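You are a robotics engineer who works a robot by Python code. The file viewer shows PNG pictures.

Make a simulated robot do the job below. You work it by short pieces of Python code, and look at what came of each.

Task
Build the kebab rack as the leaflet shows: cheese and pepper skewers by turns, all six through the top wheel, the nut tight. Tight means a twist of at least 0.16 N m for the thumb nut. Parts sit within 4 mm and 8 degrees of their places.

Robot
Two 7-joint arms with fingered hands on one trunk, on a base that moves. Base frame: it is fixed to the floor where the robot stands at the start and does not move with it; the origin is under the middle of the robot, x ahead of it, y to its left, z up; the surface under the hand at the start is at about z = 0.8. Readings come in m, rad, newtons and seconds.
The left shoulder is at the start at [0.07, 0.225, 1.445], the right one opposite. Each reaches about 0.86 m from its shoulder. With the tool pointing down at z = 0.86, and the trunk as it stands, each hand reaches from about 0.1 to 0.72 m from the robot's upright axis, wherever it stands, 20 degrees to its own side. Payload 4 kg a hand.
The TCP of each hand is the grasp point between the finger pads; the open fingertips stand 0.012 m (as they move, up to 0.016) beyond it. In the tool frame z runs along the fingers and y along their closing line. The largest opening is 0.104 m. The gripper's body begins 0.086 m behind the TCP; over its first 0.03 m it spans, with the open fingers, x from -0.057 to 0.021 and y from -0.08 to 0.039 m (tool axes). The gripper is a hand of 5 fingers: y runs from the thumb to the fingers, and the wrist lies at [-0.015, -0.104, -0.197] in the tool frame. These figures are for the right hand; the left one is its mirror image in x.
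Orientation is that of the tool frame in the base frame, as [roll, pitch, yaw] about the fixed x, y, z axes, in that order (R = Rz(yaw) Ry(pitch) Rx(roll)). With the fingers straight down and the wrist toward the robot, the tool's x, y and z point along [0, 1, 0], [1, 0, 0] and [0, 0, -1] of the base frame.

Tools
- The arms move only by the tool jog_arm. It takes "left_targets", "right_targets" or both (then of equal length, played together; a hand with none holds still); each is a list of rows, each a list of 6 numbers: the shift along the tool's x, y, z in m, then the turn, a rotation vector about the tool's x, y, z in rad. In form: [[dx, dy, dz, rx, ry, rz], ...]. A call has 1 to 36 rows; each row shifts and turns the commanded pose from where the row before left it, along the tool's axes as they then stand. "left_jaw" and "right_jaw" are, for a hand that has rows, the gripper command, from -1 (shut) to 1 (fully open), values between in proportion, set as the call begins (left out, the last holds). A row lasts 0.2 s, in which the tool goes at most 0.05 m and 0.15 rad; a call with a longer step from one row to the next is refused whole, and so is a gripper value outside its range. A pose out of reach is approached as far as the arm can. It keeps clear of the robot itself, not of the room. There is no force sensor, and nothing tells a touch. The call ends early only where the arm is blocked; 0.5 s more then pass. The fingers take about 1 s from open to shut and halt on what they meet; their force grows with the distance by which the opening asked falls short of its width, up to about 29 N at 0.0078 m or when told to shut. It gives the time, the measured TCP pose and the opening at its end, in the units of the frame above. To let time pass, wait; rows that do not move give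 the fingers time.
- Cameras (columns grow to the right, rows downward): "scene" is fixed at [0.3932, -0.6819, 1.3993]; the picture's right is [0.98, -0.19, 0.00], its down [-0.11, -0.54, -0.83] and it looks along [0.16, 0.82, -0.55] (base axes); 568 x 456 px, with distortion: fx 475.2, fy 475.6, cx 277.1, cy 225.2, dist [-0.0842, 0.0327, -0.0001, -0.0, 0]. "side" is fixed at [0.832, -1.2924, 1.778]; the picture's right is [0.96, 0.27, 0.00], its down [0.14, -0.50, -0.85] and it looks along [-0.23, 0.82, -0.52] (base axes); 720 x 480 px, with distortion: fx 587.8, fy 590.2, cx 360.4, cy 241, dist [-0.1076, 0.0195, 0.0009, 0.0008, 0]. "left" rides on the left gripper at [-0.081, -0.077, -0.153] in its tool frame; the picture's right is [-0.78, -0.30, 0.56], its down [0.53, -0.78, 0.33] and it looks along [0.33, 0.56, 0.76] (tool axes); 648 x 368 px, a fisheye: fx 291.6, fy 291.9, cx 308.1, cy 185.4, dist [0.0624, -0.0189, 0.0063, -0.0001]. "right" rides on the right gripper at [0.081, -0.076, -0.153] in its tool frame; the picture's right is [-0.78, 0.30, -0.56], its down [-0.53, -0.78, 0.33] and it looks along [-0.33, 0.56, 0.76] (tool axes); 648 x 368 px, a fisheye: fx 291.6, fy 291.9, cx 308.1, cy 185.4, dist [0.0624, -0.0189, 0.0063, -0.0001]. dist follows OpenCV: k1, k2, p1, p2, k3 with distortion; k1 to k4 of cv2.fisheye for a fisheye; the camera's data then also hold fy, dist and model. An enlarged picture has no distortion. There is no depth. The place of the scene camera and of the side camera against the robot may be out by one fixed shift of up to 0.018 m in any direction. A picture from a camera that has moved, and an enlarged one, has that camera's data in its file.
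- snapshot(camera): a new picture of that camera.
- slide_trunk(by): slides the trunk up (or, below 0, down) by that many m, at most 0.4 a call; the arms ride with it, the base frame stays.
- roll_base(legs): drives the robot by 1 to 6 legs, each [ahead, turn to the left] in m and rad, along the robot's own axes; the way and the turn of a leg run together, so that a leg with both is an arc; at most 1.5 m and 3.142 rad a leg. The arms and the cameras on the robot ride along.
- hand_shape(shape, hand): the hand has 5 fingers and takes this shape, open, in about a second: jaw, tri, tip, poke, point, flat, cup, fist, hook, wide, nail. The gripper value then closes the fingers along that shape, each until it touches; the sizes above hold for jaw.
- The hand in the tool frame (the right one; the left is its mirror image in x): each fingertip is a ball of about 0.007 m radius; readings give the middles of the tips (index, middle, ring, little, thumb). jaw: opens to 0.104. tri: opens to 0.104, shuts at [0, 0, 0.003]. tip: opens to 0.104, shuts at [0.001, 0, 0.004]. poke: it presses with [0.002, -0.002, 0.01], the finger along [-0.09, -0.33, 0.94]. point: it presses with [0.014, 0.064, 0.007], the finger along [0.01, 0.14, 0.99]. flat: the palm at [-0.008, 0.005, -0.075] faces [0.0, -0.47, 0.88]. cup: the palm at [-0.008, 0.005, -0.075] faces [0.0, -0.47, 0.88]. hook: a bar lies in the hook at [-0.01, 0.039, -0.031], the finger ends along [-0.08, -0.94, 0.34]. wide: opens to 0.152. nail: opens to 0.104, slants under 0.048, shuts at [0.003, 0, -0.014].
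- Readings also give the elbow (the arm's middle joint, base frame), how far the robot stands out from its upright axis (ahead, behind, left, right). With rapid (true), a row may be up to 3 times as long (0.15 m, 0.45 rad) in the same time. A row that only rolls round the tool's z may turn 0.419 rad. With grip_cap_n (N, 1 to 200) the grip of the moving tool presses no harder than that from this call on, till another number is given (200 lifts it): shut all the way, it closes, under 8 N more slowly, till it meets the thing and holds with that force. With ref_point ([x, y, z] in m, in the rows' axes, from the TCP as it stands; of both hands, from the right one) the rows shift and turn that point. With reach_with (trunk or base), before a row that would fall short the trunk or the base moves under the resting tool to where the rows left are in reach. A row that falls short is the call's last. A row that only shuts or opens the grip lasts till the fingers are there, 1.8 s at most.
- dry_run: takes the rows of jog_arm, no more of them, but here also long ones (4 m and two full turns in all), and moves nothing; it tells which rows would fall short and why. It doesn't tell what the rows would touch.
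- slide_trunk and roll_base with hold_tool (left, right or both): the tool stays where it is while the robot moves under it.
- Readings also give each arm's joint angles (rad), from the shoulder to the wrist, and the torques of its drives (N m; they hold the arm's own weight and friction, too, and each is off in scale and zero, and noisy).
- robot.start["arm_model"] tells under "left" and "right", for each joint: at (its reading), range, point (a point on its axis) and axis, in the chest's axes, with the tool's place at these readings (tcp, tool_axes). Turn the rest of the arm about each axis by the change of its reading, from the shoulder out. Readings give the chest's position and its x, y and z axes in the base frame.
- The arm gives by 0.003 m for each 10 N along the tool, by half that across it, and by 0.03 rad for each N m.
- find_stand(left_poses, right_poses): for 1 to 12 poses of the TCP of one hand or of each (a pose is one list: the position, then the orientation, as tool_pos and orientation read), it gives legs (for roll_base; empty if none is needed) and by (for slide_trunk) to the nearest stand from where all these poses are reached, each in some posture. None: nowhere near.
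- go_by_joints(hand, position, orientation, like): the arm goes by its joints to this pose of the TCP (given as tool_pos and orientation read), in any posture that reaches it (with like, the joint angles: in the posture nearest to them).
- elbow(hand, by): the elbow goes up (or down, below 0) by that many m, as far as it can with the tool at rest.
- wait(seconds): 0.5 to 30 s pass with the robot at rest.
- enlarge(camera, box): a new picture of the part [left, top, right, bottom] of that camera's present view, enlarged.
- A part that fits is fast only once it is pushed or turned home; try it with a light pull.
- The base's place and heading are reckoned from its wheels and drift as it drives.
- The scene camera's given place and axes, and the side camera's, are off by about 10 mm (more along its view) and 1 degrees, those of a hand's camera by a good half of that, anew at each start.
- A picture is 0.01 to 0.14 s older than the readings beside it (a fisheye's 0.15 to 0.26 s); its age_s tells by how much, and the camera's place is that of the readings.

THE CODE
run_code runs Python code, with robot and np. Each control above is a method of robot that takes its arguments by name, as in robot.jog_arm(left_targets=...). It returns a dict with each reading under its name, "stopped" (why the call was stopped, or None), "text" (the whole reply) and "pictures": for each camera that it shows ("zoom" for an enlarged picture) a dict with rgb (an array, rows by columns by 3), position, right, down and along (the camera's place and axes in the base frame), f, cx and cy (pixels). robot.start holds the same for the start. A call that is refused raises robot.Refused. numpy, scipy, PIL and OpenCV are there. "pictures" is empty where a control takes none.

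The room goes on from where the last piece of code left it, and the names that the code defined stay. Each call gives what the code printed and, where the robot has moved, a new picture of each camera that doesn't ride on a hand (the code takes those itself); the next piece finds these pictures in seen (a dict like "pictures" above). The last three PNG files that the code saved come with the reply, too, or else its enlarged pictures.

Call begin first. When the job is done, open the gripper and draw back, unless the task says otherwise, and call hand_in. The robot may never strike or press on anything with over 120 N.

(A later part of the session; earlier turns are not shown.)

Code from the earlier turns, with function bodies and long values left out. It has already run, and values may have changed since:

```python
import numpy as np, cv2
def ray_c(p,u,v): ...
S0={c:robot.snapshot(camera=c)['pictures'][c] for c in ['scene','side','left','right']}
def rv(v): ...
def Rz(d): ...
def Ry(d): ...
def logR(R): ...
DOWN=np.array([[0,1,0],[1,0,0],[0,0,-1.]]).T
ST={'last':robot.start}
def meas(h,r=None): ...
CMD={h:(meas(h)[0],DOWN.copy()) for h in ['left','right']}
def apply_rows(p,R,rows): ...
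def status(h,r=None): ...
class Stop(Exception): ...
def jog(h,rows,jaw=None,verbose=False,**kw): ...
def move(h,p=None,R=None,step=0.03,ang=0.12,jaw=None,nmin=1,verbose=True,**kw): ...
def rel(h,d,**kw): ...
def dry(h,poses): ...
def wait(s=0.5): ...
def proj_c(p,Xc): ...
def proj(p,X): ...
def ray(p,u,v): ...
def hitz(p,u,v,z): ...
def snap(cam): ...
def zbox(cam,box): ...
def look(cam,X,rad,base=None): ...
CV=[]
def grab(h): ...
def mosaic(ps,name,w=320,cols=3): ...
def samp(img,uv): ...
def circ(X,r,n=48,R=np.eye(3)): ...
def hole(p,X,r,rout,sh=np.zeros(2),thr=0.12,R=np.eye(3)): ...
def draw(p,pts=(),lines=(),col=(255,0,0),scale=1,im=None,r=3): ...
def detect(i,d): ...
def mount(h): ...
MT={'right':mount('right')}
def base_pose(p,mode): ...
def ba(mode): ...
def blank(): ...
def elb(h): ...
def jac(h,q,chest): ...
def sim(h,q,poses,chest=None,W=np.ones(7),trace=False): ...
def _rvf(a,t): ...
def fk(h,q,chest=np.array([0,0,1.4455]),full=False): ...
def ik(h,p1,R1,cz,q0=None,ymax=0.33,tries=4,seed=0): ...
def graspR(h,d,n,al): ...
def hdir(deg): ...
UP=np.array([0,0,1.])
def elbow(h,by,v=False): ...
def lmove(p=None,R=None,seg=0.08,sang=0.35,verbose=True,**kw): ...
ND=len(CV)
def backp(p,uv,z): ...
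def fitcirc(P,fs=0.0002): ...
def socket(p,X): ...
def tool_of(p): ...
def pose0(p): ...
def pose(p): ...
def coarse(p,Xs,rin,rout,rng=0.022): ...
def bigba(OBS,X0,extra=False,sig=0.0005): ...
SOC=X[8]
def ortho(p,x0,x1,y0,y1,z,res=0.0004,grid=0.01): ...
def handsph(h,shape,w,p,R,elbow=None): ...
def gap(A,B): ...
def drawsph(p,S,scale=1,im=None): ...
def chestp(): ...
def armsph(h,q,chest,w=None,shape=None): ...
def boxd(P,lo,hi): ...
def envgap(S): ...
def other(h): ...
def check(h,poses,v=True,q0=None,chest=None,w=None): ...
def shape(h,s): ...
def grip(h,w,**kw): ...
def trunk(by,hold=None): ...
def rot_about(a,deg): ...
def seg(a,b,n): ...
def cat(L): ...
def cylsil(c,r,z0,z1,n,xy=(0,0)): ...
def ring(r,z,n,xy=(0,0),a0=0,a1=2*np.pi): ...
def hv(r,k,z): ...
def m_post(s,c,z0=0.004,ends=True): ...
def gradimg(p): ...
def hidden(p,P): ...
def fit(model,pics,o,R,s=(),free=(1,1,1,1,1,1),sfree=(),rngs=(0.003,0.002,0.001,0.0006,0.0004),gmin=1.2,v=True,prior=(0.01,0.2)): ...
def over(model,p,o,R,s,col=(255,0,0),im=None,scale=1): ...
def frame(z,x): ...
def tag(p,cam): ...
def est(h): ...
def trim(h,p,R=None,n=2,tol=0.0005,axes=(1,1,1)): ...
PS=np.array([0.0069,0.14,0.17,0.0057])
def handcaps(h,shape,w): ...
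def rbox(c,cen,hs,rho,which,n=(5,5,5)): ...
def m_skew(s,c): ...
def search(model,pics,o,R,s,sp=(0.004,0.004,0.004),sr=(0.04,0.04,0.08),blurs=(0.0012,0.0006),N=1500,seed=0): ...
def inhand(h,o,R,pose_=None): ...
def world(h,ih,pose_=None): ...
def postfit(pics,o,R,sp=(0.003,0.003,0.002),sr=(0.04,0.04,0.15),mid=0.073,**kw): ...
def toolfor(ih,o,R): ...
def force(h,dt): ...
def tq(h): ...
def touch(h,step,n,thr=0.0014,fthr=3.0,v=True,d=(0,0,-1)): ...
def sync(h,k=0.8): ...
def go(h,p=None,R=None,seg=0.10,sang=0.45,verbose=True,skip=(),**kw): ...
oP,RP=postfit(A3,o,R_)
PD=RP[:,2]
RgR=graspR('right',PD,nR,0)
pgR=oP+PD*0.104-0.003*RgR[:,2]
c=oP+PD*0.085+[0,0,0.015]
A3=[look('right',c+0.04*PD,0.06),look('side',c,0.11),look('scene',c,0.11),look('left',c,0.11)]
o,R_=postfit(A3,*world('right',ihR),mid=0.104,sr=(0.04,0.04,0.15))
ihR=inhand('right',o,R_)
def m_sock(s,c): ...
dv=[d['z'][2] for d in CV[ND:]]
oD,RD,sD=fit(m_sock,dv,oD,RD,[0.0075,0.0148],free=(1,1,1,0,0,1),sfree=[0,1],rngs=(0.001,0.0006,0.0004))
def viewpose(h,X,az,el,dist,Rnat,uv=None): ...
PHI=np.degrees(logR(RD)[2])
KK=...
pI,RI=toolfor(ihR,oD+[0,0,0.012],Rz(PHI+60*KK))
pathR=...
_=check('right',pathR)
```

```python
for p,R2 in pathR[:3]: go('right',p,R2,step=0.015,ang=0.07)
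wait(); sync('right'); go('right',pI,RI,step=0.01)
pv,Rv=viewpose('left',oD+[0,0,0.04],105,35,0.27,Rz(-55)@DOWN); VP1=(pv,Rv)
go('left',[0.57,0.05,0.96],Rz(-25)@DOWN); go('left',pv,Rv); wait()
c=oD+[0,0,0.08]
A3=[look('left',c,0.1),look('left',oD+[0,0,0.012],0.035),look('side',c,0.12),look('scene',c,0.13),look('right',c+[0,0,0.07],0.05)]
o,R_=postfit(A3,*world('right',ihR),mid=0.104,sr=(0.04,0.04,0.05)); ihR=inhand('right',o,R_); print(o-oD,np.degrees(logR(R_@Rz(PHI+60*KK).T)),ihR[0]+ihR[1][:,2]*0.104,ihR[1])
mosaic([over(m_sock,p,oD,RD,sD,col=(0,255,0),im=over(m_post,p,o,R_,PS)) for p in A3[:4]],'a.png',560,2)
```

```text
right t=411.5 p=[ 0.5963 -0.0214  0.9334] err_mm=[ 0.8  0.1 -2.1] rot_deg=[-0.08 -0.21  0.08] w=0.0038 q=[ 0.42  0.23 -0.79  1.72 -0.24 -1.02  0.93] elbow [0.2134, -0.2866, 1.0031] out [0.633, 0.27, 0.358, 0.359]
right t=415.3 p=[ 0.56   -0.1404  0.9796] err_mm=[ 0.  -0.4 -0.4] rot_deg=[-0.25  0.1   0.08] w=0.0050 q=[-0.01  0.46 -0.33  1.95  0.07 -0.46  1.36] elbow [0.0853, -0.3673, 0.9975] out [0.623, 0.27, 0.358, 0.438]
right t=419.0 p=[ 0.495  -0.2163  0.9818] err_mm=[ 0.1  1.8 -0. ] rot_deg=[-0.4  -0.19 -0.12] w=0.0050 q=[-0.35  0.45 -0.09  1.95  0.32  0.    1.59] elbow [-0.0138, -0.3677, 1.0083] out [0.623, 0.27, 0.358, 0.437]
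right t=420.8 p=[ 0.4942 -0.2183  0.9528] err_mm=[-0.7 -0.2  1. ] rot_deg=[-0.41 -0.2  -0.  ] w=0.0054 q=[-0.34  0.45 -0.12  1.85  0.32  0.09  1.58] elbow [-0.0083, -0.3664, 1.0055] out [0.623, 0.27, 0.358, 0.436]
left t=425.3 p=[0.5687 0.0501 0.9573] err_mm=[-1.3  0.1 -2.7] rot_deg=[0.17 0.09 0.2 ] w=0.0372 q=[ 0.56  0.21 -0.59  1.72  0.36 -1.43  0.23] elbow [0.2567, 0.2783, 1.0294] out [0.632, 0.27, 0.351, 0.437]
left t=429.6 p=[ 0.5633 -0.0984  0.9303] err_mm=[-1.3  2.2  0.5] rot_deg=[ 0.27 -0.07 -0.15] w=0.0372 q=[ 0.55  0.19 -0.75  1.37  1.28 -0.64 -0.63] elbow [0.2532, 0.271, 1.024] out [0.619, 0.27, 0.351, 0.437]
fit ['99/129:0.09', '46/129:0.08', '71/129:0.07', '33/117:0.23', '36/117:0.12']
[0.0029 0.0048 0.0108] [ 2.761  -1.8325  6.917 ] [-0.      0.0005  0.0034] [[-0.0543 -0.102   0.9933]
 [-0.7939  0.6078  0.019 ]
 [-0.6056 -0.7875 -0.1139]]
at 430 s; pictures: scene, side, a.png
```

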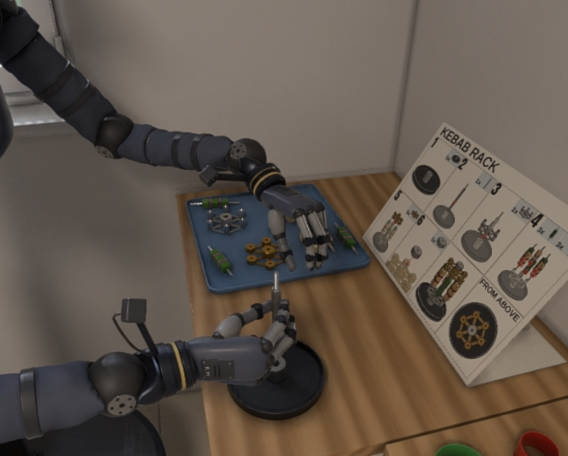

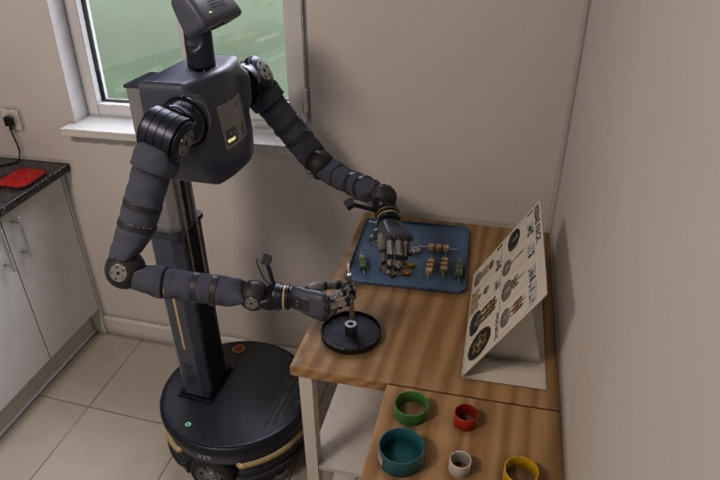

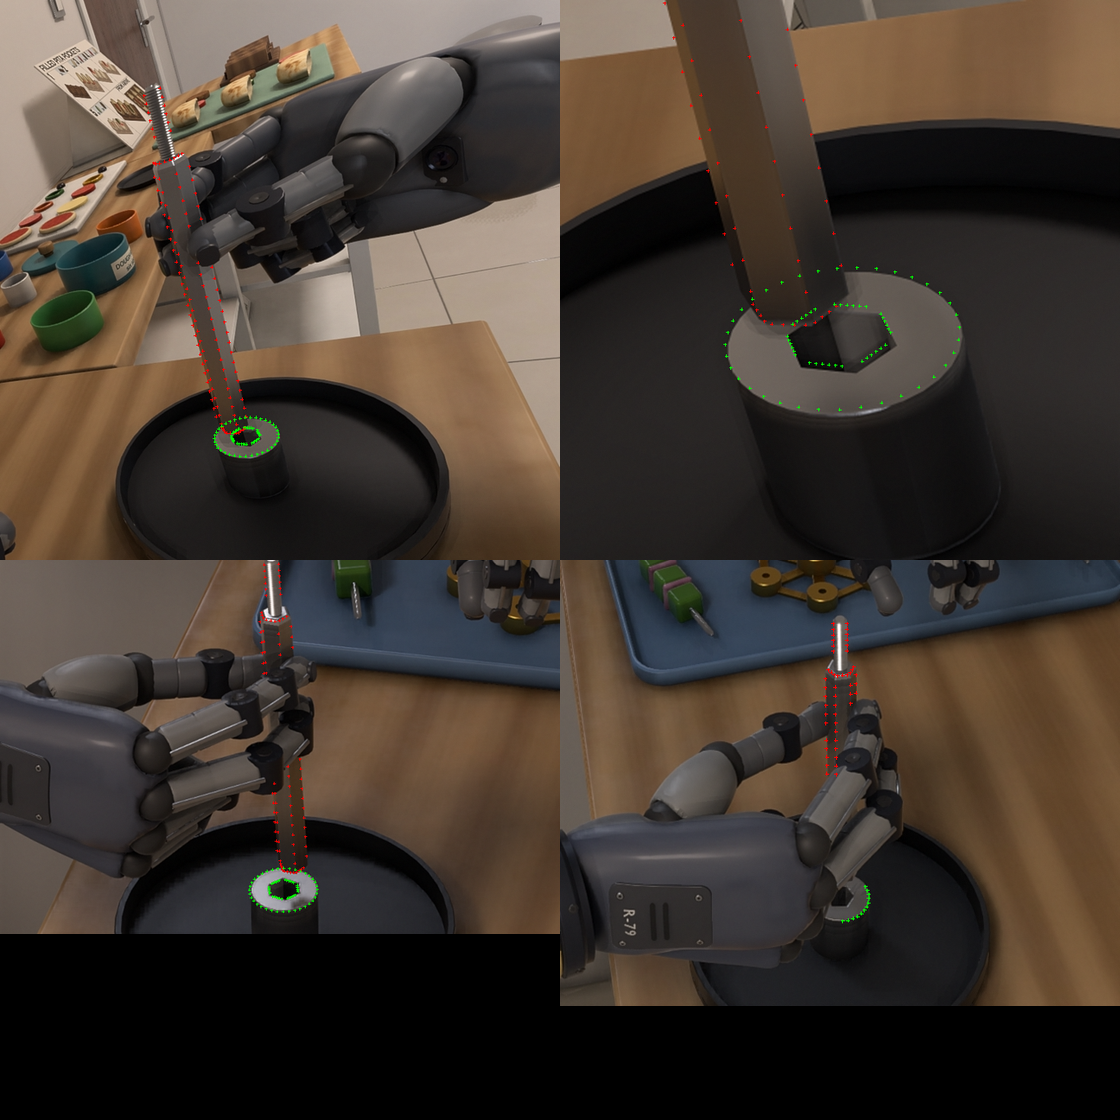

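```python
def anchor(group,model,o,R,s,v=True,rngs=(0.0015,0.0008,0.0005)):
    "shift the camera of these pictures (one snapshot) across its view so that a known, resting thing fits"
    group=[p for p in group if p is not None]
    for p in group: p.pop('pose',None)
    oc,Rc=pose(group[0]); d=(o-oc)/np.linalg.norm(o-oc); F=frame(d,Rc[:,0]); Q=F.T@R
    mm=lambda s_,c:(lambda P,T:(P@Q.T,T@Q.T))(*model(s_,Q.T@c))
    o2,_,_=fit(mm,group,o,F,s,free=(1,1,0,0,0,0),rngs=rngs,v=False)
    if v: print('anchor',group[0]['cam'],((o2-o)*1000).round(2))
    for p in group: p['pose']=(oc-(o2-o),Rc)
    return o2-o
def measure_post(v=True):
    c=world('right',ihR)[0]+[0,0,0.075]
    A=[look('left',c,0.1),look('left',oD+[0,0,0.012],0.035),look('side',c,0.13),look('side',oD,0.1),look('scene',c,0.13),look('right',c+[0,0,0.06],0.05)]
    if A[1] is not None:
        dlt=anchor([A[1]],m_sock,oD,RD,sD,v); A[0]['pose']=A[1]['pose']
    anchor([A[3]],m_sock,oD,RD,sD,v); A[2]['pose']=A[3]['pose']
    for p in A:
        if p is not None: p['mask']=lambda P:P[:,2]>oD[2]+0.001
    o,R_=postfit(A,*world('right',ihR),mid=0.104,sr=(0.02,0.02,0.04),sp=(0.001,0.001,0.001),v=v)
    print('foot-socket mm',((o-oD)*1000).round(2),'turn deg',np.degrees(logR(R_@Rz(PHI+60*KK).T)).round(2))
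    return o,R_,A
for it in range(2):
    wait(1); o,R_,A=measure_post(); ihR=inhand('right',o,R_)
    Rtar=Rz(PHI+60*KK); dR=Rtar@R_.T; pc,Rc=CMD['right']; pe,Re=est('right')
    pn=oD+[0,0,0.008]+dR@(pe-o)
    move('right',pc+(pn-pe),dR@Rc,step=0.003,ang=0.03)
wait(1); o,R_,A=measure_post(); ihR=inhand('right',o,R_); print(ihR[0]+ihR[1][:,2]*0.104,ihR[1])
mosaic([over(m_sock,p,oD,RD,sD,col=(0,255,0),im=over(m_post,p,o,R_,PS)) for p in [A[1],A[3]]],'a.png',600,2)
```

```text
anchor left [-0.05  0.53 -0.59]
anchor side [-0.19  0.08  0.16]
fit ['45/129:0.36', '19/129:0.26', '48/129:0.23', '35/129:0.20', '27/117:0.19', '38/117:0.15']
foot-socket mm [ 1.49  3.86 11.48] turn deg [ 2.28 -0.8   0.96]
right t=431.9 p=[ 0.495  -0.2172  0.9497] err_mm=[0.2 0.6 1.1] rot_deg=[-0.08  0.11 -0.24] w=0.0045 q=[-0.35  0.42 -0.1   1.87  0.3   0.05  1.55]
anchor left [-0.04  0.58 -0.64]
anchor side [-0.03  0.09  0.11]
fit ['56/117:0.26', '37/117:0.13', '62/129:0.15', '38/129:0.12', '33/117:0.20', '35/117:0.10']
foot-socket mm [ 0.83 -2.47  6.98] turn deg [-1.73 -1.1   2.07]
right t=433.8 p=[ 0.4966 -0.2179  0.9489] err_mm=[ 0.7  0.5 -0.7] rot_deg=[ 0.03  0.01 -0.32] w=0.0041 q=[-0.35  0.37 -0.08  1.88  0.3   0.01  1.55]
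anchor left [-0.04  0.57 -0.62]
anchor side [-0.35  0.04  0.17]
fit ['76/129:0.14', '43/129:0.14', '64/129:0.18', '37/129:0.13', '35/117:0.19', '42/117:0.14']
foot-socket mm [-2.25  0.73  6.03] turn deg [ 0.54  1.32 -0.33]
[-0.0009 -0.0009  0.002 ] [[-0.0367 -0.0662  0.9971]
 [-0.8347  0.5507  0.0058]
 [-0.5495 -0.8321 -0.0755]]
at 435 s; pictures: scene, side, a.png
```

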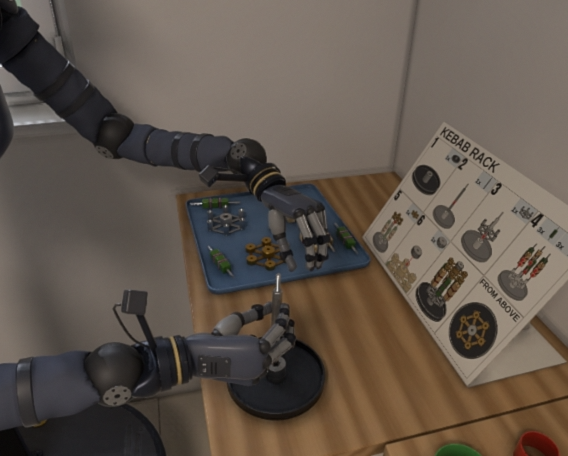

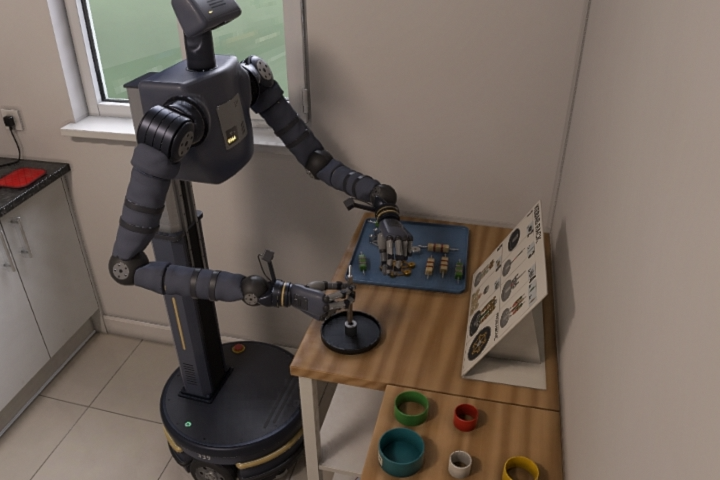

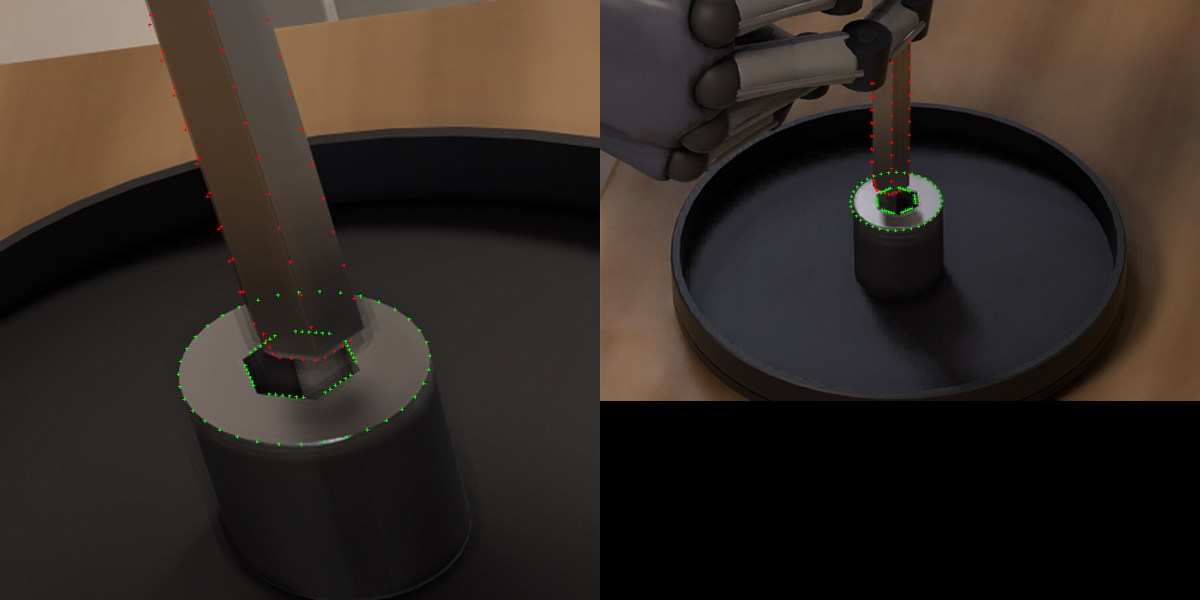

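```python
def watch(n=6):
    ims=[]; b=snap('left'); u,v=proj(b,oD+[0,0,0.01])[0]
    for i in range(n):
        wait(0.5); ims.append(zbox('left',[u-25,v-25,u+25,v+25])); print(ST['last']['time_s'],ST['last']['right_width'],np.array(ST['last']['right_fingertips'])[[0,1,4]].ravel()*1000)
    return ims
a=watch(5)
jog('right',[[0]*6]*3,jaw=-1,grip_cap_n=14); print('14 N')
b=watch(5)
mosaic(a+b,'a.png',280,5)
```

```text
435.3 0.0047 [  6.    8.6   3.8 -11.1   9.    3.5  -2.2 -12.    3.4]
435.8 0.0047 [  6.    8.6   3.8 -11.1   9.    3.5  -2.2 -12.    3.4]
436.3 0.0047 [  6.    8.6   3.8 -11.1   9.    3.5  -2.2 -12.    3.4]
436.9 0.0036 [  7.4   5.7   2.7  -6.7  10.6   4.5  -6.8 -10.4   1.9]
437.4 0.0036 [ 10.2   6.    3.1 -11.   10.    4.7  -5.3 -12.    3.7]
14 N
438.9 0.0048 [  7.2   9.2   3.9  -8.7   8.8   4.    0.  -13.4   3.6]
439.4 0.0046 [  7.2   9.2   3.9  -8.7   8.8   4.    0.  -13.4   3.6]
439.9 0.0046 [  7.2   9.2   3.9  -8.7   8.8   4.    0.  -13.4   3.6]
440.4 0.0046 [  7.2   9.2   3.9  -8.7   8.8   4.    0.  -13.4   3.6]
441.0 0.0046 [  7.2   9.2   3.9  -8.7   8.8   4.    0.  -13.4   3.6]
at 441 s; pictures: scene, side, a.png
```

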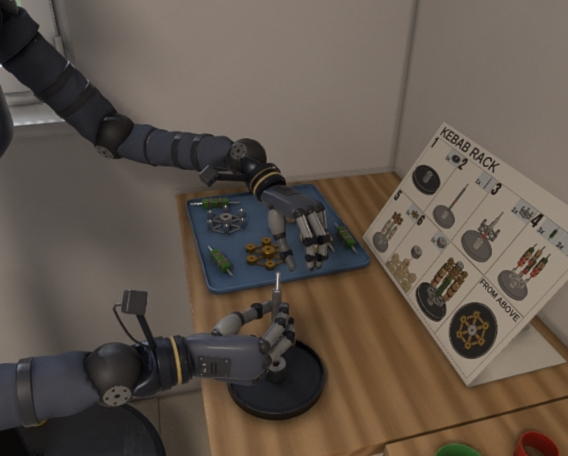

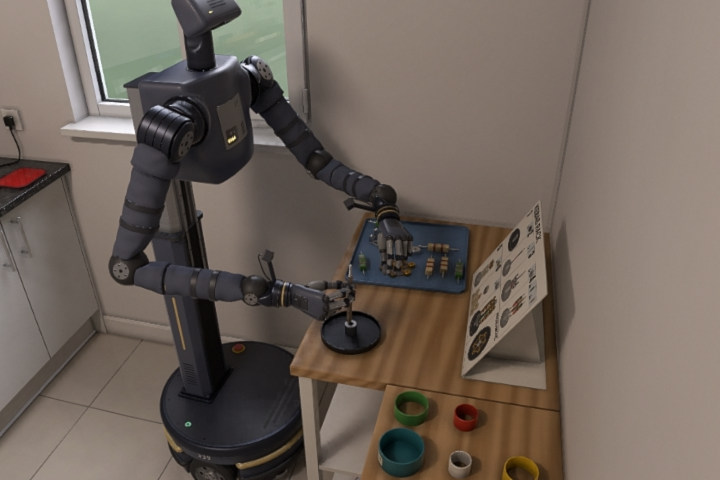

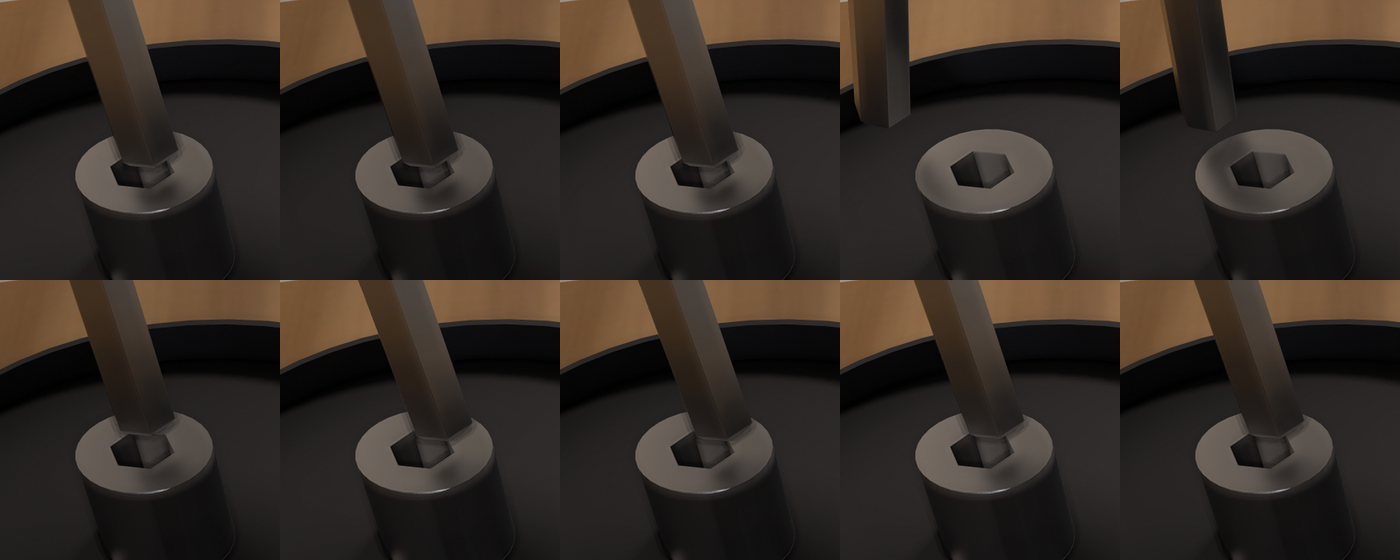

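```python
jog('right',[[0]*6]*3,jaw=-1,grip_cap_n=11); wait(1)
def measure_post(v=True,sr=(0.03,0.03,0.06),sp=(0.001,0.001,0.0015)):
    c=world('right',ihR)[0]+[0,0,0.075]
    A=[look('left',c,0.1),look('left',oD+[0,0,0.012],0.035),look('side',c,0.13),look('side',oD,0.1),look('scene',c,0.13),look('right',c+[0,0,0.06],0.05)]
    anchor([A[1]],m_sock,oD,RD,sD,False); A[0]['pose']=A[1]['pose']
    for p in A:
        if p is not None: p['mask']=lambda P:P[:,2]>oD[2]+0.001
    o,R_=postfit(A,*world('right',ihR),mid=0.104,sr=sr,sp=sp,v=v)
    print('foot-socket mm',((o-oD)*1000).round(2),'turn deg',np.degrees(logR(R_@Rz(PHI+60*KK).T)).round(2))
    return o,R_,A
def correct(o,R_,dz):
    Rtar=Rz(PHI+60*KK); dR=Rtar@R_.T; pc,Rc=CMD['right']; pe,Re=est('right')
    pn=oD+[0,0,dz]+dR@(pe-o); move('right',pc+(pn-pe),dR@Rc,step=0.002,ang=0.02)
for it in range(2):
    o,R_,A=measure_post(sr=(0.05,0.05,0.08)); ihR=inhand('right',o,R_); correct(o,R_,0.006 if it==0 else 0.004); wait(1)
o,R_,A=measure_post(); ihR=inhand('right',o,R_); print(ihR[0]+ihR[1][:,2]*0.104,ihR[1])
mosaic([over(m_sock,p,oD,RD,sD,col=(0,255,0),im=over(m_post,p,o,R_,PS)) for p in [A[1],A[3]]],'a.png',600,2)
```

```text
fit ['70/117:0.24', '33/117:0.14', '69/129:0.11', '42/129:0.04', '36/117:0.18', '43/117:0.13']
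foot-socket mm [ 2.71 -1.65  7.12] turn deg [-1.01 -1.62 -0.97]
right t=443.9 p=[ 0.4962 -0.2187  0.9488] err_mm=[ 0.  -0.1  0.3] rot_deg=[-0.12 -0.17 -0.21] w=0.0051 q=[-0.35  0.4  -0.09  1.88  0.32 -0.01  1.57]
fit ['88/129:0.19', '45/129:0.13', '61/129:0.17', '31/129:0.13', '35/117:0.19', '47/117:0.11']
foot-socket mm [-3.8   2.07  7.02] turn deg [ 1.11  2.29 -0.92]
right t=446.0 p=[ 0.4952 -0.2175  0.9463] err_mm=[-0.7  1.2  0.7] rot_deg=[-0.07 -0.15 -0.  ] w=0.0053 q=[-0.34  0.43 -0.11  1.85  0.32  0.06  1.57]
fit ['64/117:0.24', '38/117:0.08', '61/129:0.13', '37/129:0.07', '34/117:0.13', '41/117:0.10']
foot-socket mm [ 0.18 -0.06  3.99] turn deg [-0.52 -0.69  0.86]
[-0.0001 -0.0012  0.0031] [[-0.0602 -0.0565  0.9966]
 [-0.8429  0.5377 -0.0204]
 [-0.5347 -0.8412 -0.08  ]]
at 447 s; pictures: scene, side, a.png
```

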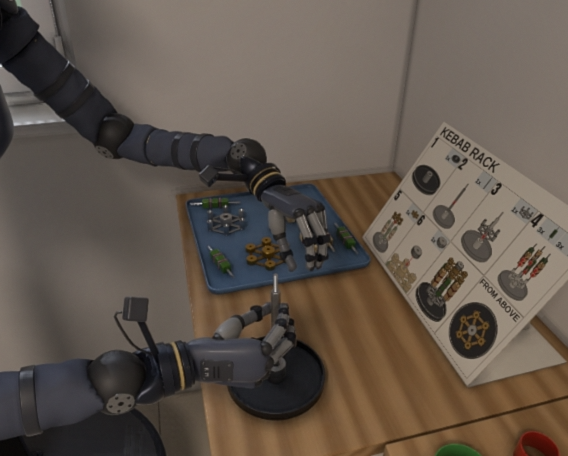

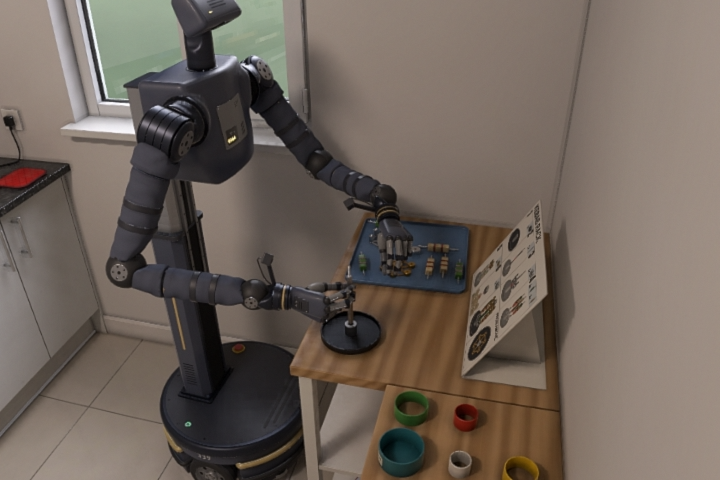

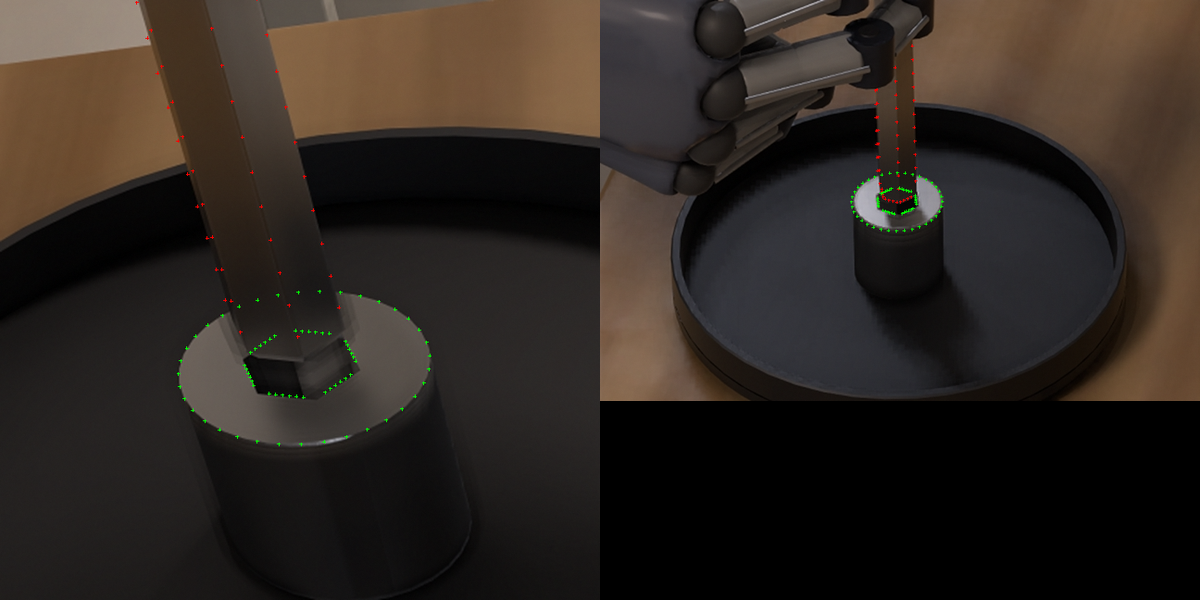

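```python
print(touch('right',0.0015,6,fthr=3.0))
o,R_,A=measure_post()
mosaic([over(m_sock,p,oD,RD,sD,col=(0,255,0),im=over(m_post,p,o,R_,PS)) for p in [A[1],A[3]]],'a.png',500,2)
```

```text
p [ 0.4958 -0.2187  0.9446] lag -0.1 F [-1.4 -0.7  0.2] M [-0.07  0.05 -0.09]
p [ 0.4964 -0.2185  0.9427] lag -0.5 F [-0.3 -0.9 -0.7] M [ 0.03 -0.13  0.11]
p [ 0.4967 -0.219   0.9413] lag -0.4 F [ 1.7  0.6 -0.6] M [ 0.07 -0.18 -0.  ]
p [ 0.4955 -0.2184  0.9407] lag 0.5 F [1.3 0.8 4.6] M [-0.08  0.17  0.06]
True
fit ['63/117:0.23', '42/117:0.11', '56/129:0.12', '30/129:0.05', '41/117:0.18', '42/117:0.14']
foot-socket mm [ 0.9  -3.25 -0.03] turn deg [-1.83 -0.4   1.58]
at 451 s; pictures: scene, side, a.png
```

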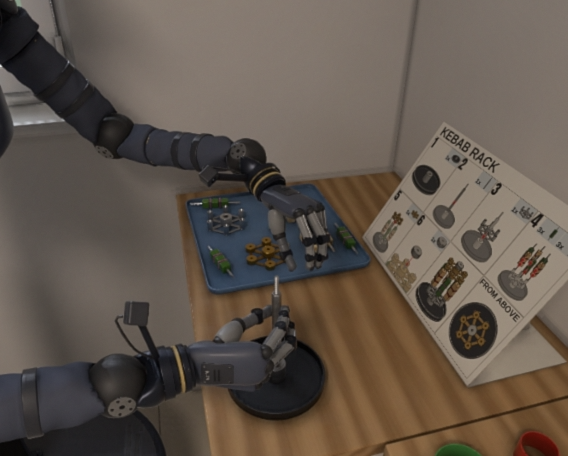

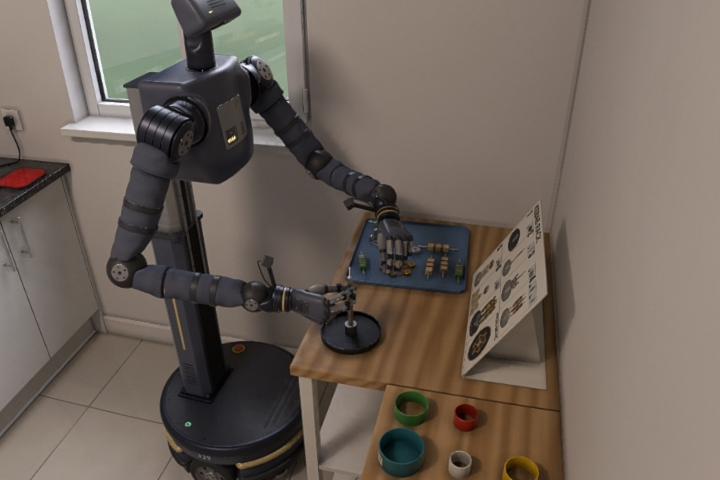

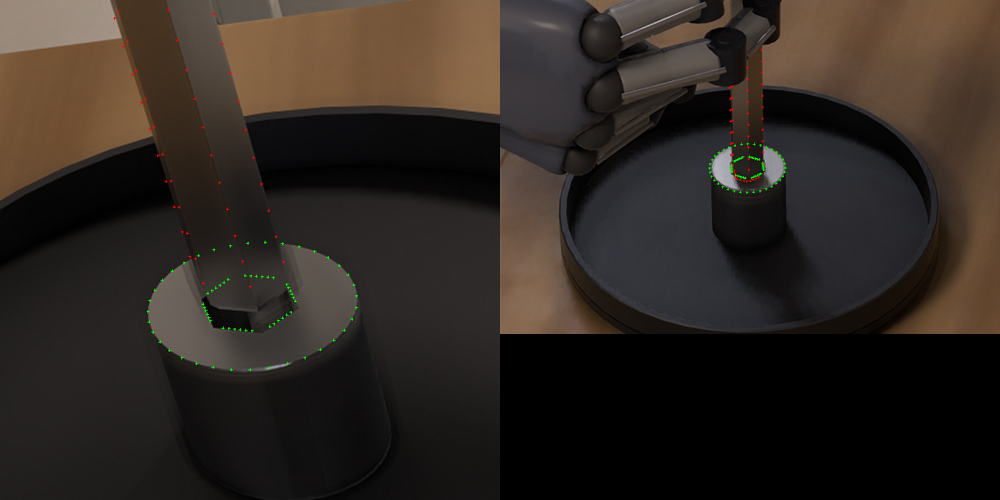

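```python
rel('right',[0,0,0.004],step=0.002); wait(1)
o,R_,A=measure_post(); ihR=inhand('right',o,R_)
bl=snap('left'); ul,vl=proj(bl,oD+[0,0,0.03])[0]; bs=snap('side'); us,vs=proj(bs,oD+[0,0,0.03])[0]
def quick():
    a=zbox('left',[ul-45,vl-45,ul+45,vl+45]); a['pose']=A[1]['pose']; b=zbox('side',[us-60,vs-50,us+60,vs+30])
    return [a,b]
seqs=[]
for i in range(10):
    wait(0.5); seqs.append((ST['last']['time_s'],ST['last']['right_width'],quick(),tq('right')))
mm=lambda s,c:(lambda P,T:(P-[0,0,0.104],T))(*m_post(s,c+np.array([0,0,0.104])))
def quickfit(pp,o,R_):
    for p in pp: p['mask']=lambda P:P[:,2]>oD[2]+0.001
    o2,R2=search(mm,pp,o+R_[:,2]*0.104,R_,PS,sp=(0,0,0),sr=(0.025,0.025,0),N=500)
    o2,R2,_=fit(mm,pp,o2,R2,PS,free=(0,0,0,1,1,1),rngs=(0.0008,0.0005),v=False); return o2-R2[:,2]*0.104,R2
for t,w,pp,T_ in seqs: print(t,w,((quickfit(pp,o,R_)[0]-oD)*1000).round(2),T_)
blank()
```

```text
right t=452.2 p=[ 0.495  -0.2179  0.9443] err_mm=[-0.9  0.8  0.7] rot_deg=[-0.11 -0.1  -0.23] w=0.0038 q=[-0.34  0.43 -0.12  1.84  0.32  0.07  1.56]
fit ['72/117:0.19', '37/117:0.07', '59/129:0.16', '38/129:0.07', '35/117:0.16', '37/117:0.11']
foot-socket mm [-1.28 -3.37  1.8 ] turn deg [-1.85  0.45  1.92]
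453.7 0.0037 [-0.66 -5.49  1.88] [5.38 5.97 2.83 8.98 0.07 1.52 0.01]
454.2 0.0037 [-0.65 -5.63  1.89] [ 5.55  5.61  2.76  9.01  0.03  1.47 -0.03]
454.7 0.0037 [-0.62 -5.72  1.9 ] [5.31 5.66 2.59 8.92 0.04 1.48 0.04]
455.2 0.0037 [-1.32 -3.41  1.8 ] [ 5.63  5.72  2.69  8.86  0.05  1.53 -0.01]
455.7 0.0035 [ 0.29 -4.89  1.86] [ 5.6   5.89  2.67  9.01  0.03  1.5  -0.02]
456.2 0.0035 [ 0.33 -4.86  1.86] [ 5.47  6.05  2.39  9.24  0.    1.53 -0.03]
456.7 0.0035 [ 0.31 -4.88  1.86] [5.02 5.72 2.72 8.83 0.07 1.54 0.04]
457.2 0.0035 [ 0.31 -4.88  1.86] [ 5.75  5.55  2.77  9.25  0.05  1.54 -0.03]
457.8 0.0035 [ 0.28 -4.89  1.86] [5.3  5.65 2.63 9.13 0.06 1.52 0.  ]
458.3 0.0035 [ 0.33 -4.89  1.86] [ 5.39  5.79  2.69  9.24  0.06  1.51 -0.06]
at 458 s; pictures: scene, side, a.png
```

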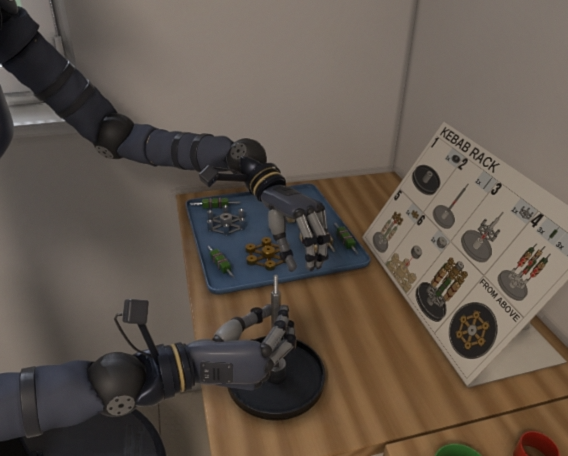

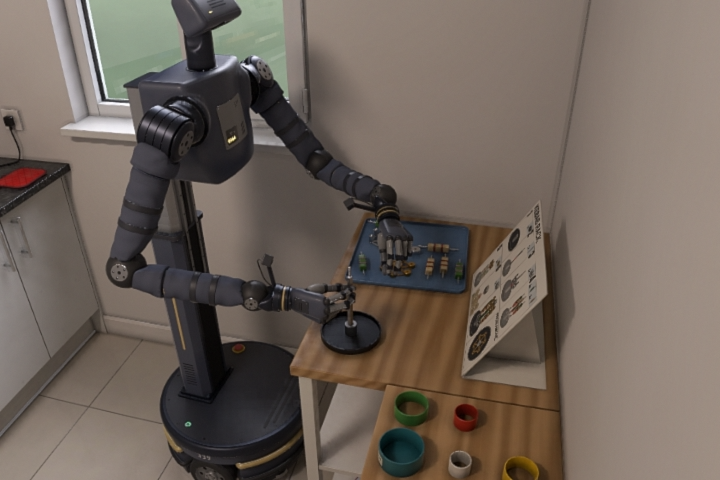

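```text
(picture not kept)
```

```python
def fullquick():
    c=world('right',ihR)[0]+[0,0,0.075]
    pp=quick()+[look('left',c,0.1),look('side',c,0.13),look('right',c+[0,0,0.06],0.05)]; pp[2]['pose']=pp[0]['pose']
    for p in pp: p['mask']=lambda P:P[:,2]>oD[2]+0.001
    o,R_=postfit(pp,*world('right',ihR),mid=0.104,sr=(0.03,0.03,0.03),sp=(0.0007,0.0007,0.001),v=False)
    print('foot',((o-oD)*1000).round(2),'turn',np.degrees(logR(R_@Rz(PHI+60*KK).T)).round(2),'w',ST['last']['right_width']); return o,R_,pp
done=False
for it in range(7):
    wait(0.5); o,R_,pp=fullquick(); ihR=inhand('right',o,R_); e=oD-o
    tilt=logR(Rz(PHI+60*KK)@R_.T)
    if np.hypot(*e[:2])<0.0008 and np.linalg.norm(tilt)<0.035:
        t0=tq('right'); rel('right',[e[0],e[1],e[2]-0.004],step=0.003); wait(0.5); F=force('right',tq('right')-t0); print('F',F.round(1)); done=True; break
    dR=rv(tilt*0.6) if np.linalg.norm(tilt)>0.02 else np.eye(3); pc,Rc=CMD['right']; pe,Re=est('right'); pn=oD+[0,0,0.002]+dR@(pe-o)
    move('right',pc+(pn-pe),dR@Rc,step=0.002,ang=0.015,verbose=False)
o,R_,A=measure_post()
mosaic([over(m_sock,p,oD,RD,sD,col=(0,255,0),im=over(m_post,p,o,R_,PS)) for p in [A[1],A[3]]],'a.png',500,2)
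```

```text
foot [ 0.15 -4.28  1.55] turn [-2.43 -0.43  1.73] w 0.0035
foot [1.35 0.95 1.22] turn [-0.42  0.03  1.5 ] w 0.0035
foot [-1.2  -0.66  2.45] turn [-0.41  0.21  0.67] w 0.0039
foot [ 0.23 -1.14  1.9 ] turn [-0.55  0.14  0.77] w 0.0039
foot [-0.13  1.32  2.49] turn [-0.62  0.15  0.63] w 0.0039
foot [ 0.09  0.56 -0.18] turn [-0.49  0.19  0.61] w 0.0039
right t=466.0 p=[ 0.4959 -0.2176  0.9402] err_mm=[0.1 0.8 0. ] rot_deg=[-0.25 -0.04  0.16] w=0.0039 q=[-0.35  0.38 -0.1   1.83  0.32  0.07  1.55]
F [-0.7 -1.1 -0.1 -0.  -0.1 -0.1]
fit ['72/117:0.21', '42/117:0.12', '51/129:0.19', '31/129:0.12', '29/117:0.15', '34/117:0.15']
foot-socket mm [ 0.75 -1.19 -2.79] turn deg [-0.68  0.17  0.54]
at 466 s; pictures: scene, side, a.png
```

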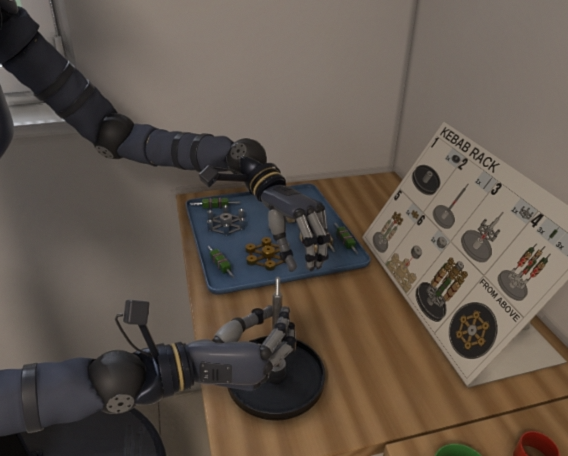

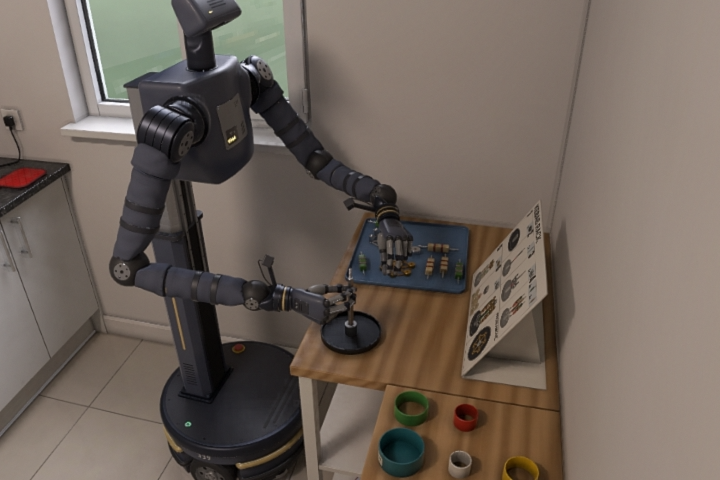

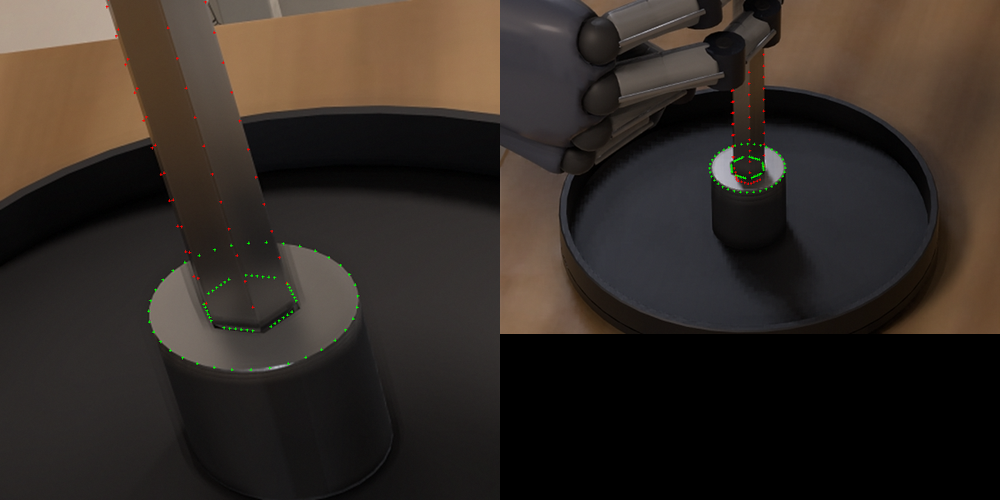

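```python
print(touch('right',0.002,17,fthr=5.0))
o,R_,A=measure_post(sp=(0.001,0.001,0.003))
mosaic([over(m_sock,p,oD,RD,sD,col=(0,255,0),im=over(m_post,p,o,R_,PS)) for p in [A[0],A[3]]],'a.png',500,2)
```

```text
p [ 0.4965 -0.2184  0.9376] lag 0.4 F [-0.8  0.4 -0.9] M [ 0.09 -0.21 -0.06]
p [ 0.4955 -0.2189  0.9354] lag 0.2 F [-0.2  0.3  0.2] M [-0.01  0.02 -0.17]
p [ 0.4965 -0.2183  0.9335] lag 0.3 F [-1.  -0.3 -0.5] M [ 0.06 -0.13 -0.06]
p [ 0.4957 -0.2187  0.9318] lag 0.6 F [-1.9  1.  -0.2] M [ 0.07 -0.12 -0.14]
p [ 0.496  -0.2189  0.9296] lag 0.4 F [-2.2 -0.4  0.2] M [ 0.05  0.02 -0.02]
p [ 0.4955 -0.2191  0.9276] lag 0.4 F [-1.1  0.4  0.1] M [ 0.01  0.03 -0.18]
p [ 0.4958 -0.2182  0.9257] lag 0.5 F [-2.1 -0.2  0.5] M [-0.05  0.07 -0.12]
p [ 0.4962 -0.219   0.9241] lag 0.9 F [-0.7  0.4  0.5] M [-0.    0.12 -0.14]
p [ 0.4956 -0.2191  0.9216] lag 0.4 F [-1.5  0.1 -0.1] M [ 0.04 -0.02 -0.09]
p [ 0.4962 -0.2186  0.9205] lag 1.3 F [-2.3  0.5  0.1] M [ 0.03  0.   -0.03]
p [ 0.4956 -0.2179  0.9179] lag 0.7 F [-2.  -0.2  0.1] M [ 0.01 -0.07  0.03]
p [ 0.4962 -0.2184  0.9161] lag 0.9 F [-2.5  0.   0.1] M [-0.01  0.01 -0.13]
p [ 0.4956 -0.2187  0.9135] lag 0.3 F [-2.   0.1  0.7] M [-0.04  0.19  0.02]
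p [ 0.4963 -0.2193  0.9119] lag 0.7 F [-0.   0.1  0.2] M [ 0.04 -0.02  0.02]
p [ 0.4967 -0.2183  0.9114] lag 2.2 F [1.5 1.8 4.5] M [-0.07  0.16 -0.3 ]
p [ 0.496  -0.2187  0.91  ] lag 2.8 F [0.6 1.5 6.4] M [-0.07  0.21 -0.28]
True
fit ['59/117:0.21', '42/117:0.07', '38/129:0.15', '14/129:0.20', '26/117:0.28', '46/117:0.08']
foot-socket mm [  0.37   0.04 -30.35] turn deg [ 0.21  0.02 -0.18]
at 484 s; pictures: scene, side, a.png
```

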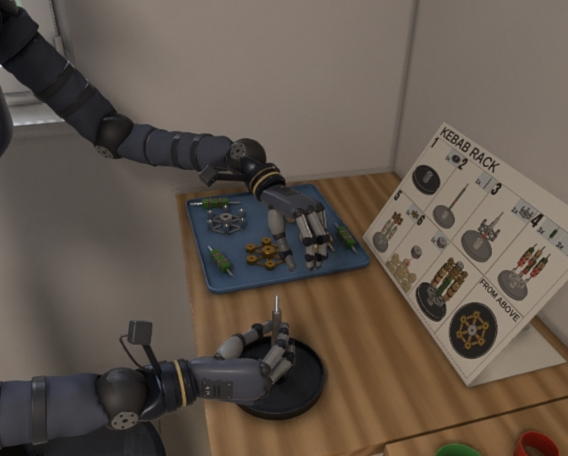

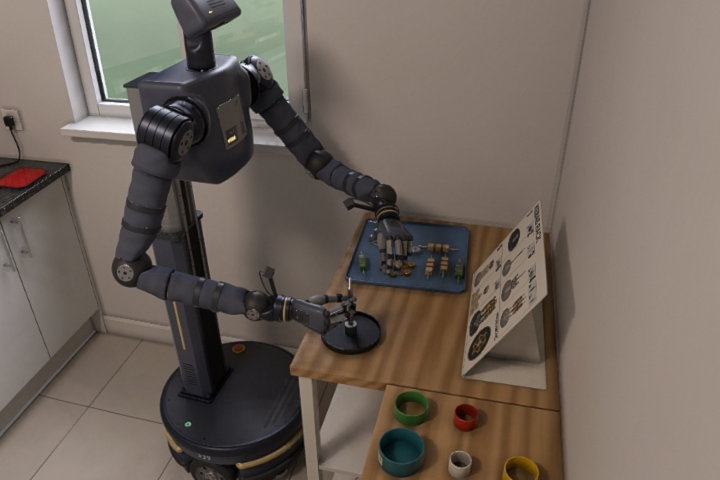

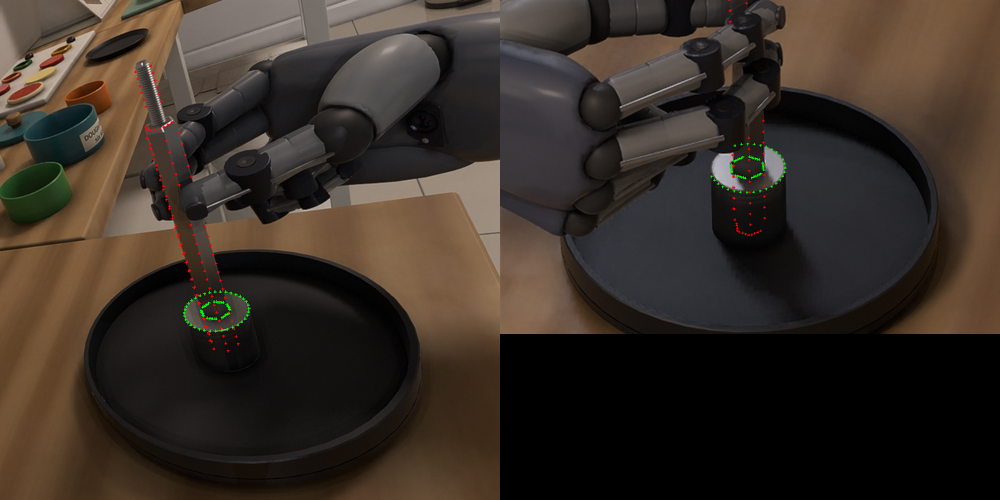

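```python
t0=tq('right')
for i in range(5):
    rel('right',[0,0,0.0015],verbose=False); wait(0.5); print(est('right')[0],force('right',tq('right')-t0).round(1))
o,R_,A=measure_post(sp=(0.001,0.001,0.003))
print(anchor([look('side',oD,0.1)],m_sock,oD,RD,sD))
print(touch('right',0.0015,7,fthr=8.0,thr=0.004))
o,R_,A=measure_post(sp=(0.001,0.001,0.003)); blank()
```

```text
[ 0.4956 -0.2183  0.9104] [-1.8 -1.1 -1.4 -0.   0.2  0.2]
[ 0.4962 -0.2185  0.9114] [-2.2 -0.7 -5.4  0.1 -0.2  0. ]
[ 0.4961 -0.2189  0.9125] [-3.5 -0.8 -5.8  0.1 -0.  -0. ]
[ 0.4955 -0.2185  0.9142] [-2.6 -0.4 -6.1  0.1 -0.2  0.2]
[ 0.4956 -0.2185  0.9147] [-4.  -0.8 -5.1  0.   0.   0. ]
fit ['59/117:0.23', '44/117:0.08', '35/129:0.17', '15/129:0.21', '39/117:0.12', '44/117:0.10']
foot-socket mm [ -0.11   1.46 -26.67] turn deg [ 0.79  0.17 -0.04]
anchor side [-0.09  0.05  0.09]
[-0.0001  0.0001  0.0001]
p [ 0.4957 -0.2186  0.9138] lag 0.6 F [-0.1  0.3 -0.2] M [ 0.06 -0.08 -0.02]
p [ 0.4966 -0.2184  0.9111] lag -0.7 F [ 0.7  0.5 -0.6] M [ 0.06 -0.15 -0.11]
p [ 0.4953 -0.2191  0.9106] lag 0.4 F [2.1 1.4 5. ] M [-0.07  0.19 -0.22]
p [ 0.4952 -0.2188  0.9103] lag 1.5 F [2.  1.8 6.7] M [-0.1   0.27 -0.18]
p [ 0.4958 -0.2187  0.9107] lag 3.5 F [1.3 1.6 9.8] M [-0.18  0.57 -0.09]
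True
fit ['61/117:0.20', '42/117:0.06', '37/129:0.18', '12/129:0.16', '36/117:0.15', '48/117:0.11']
foot-socket mm [  0.32   0.42 -29.37] turn deg [ 0.44 -0.23 -0.18]
at 495 s; pictures: scene, side, a.png
```

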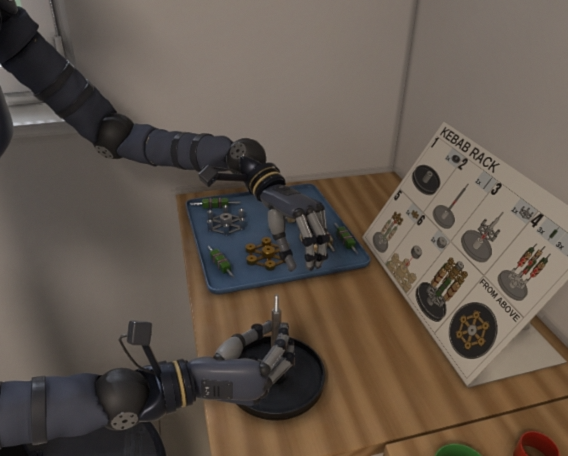

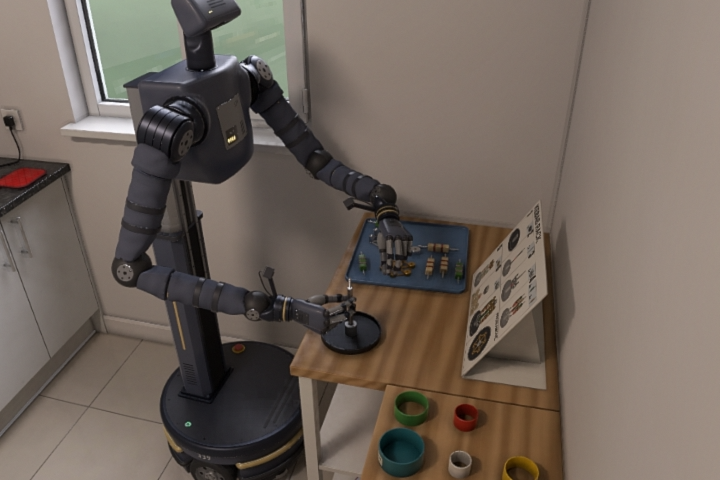

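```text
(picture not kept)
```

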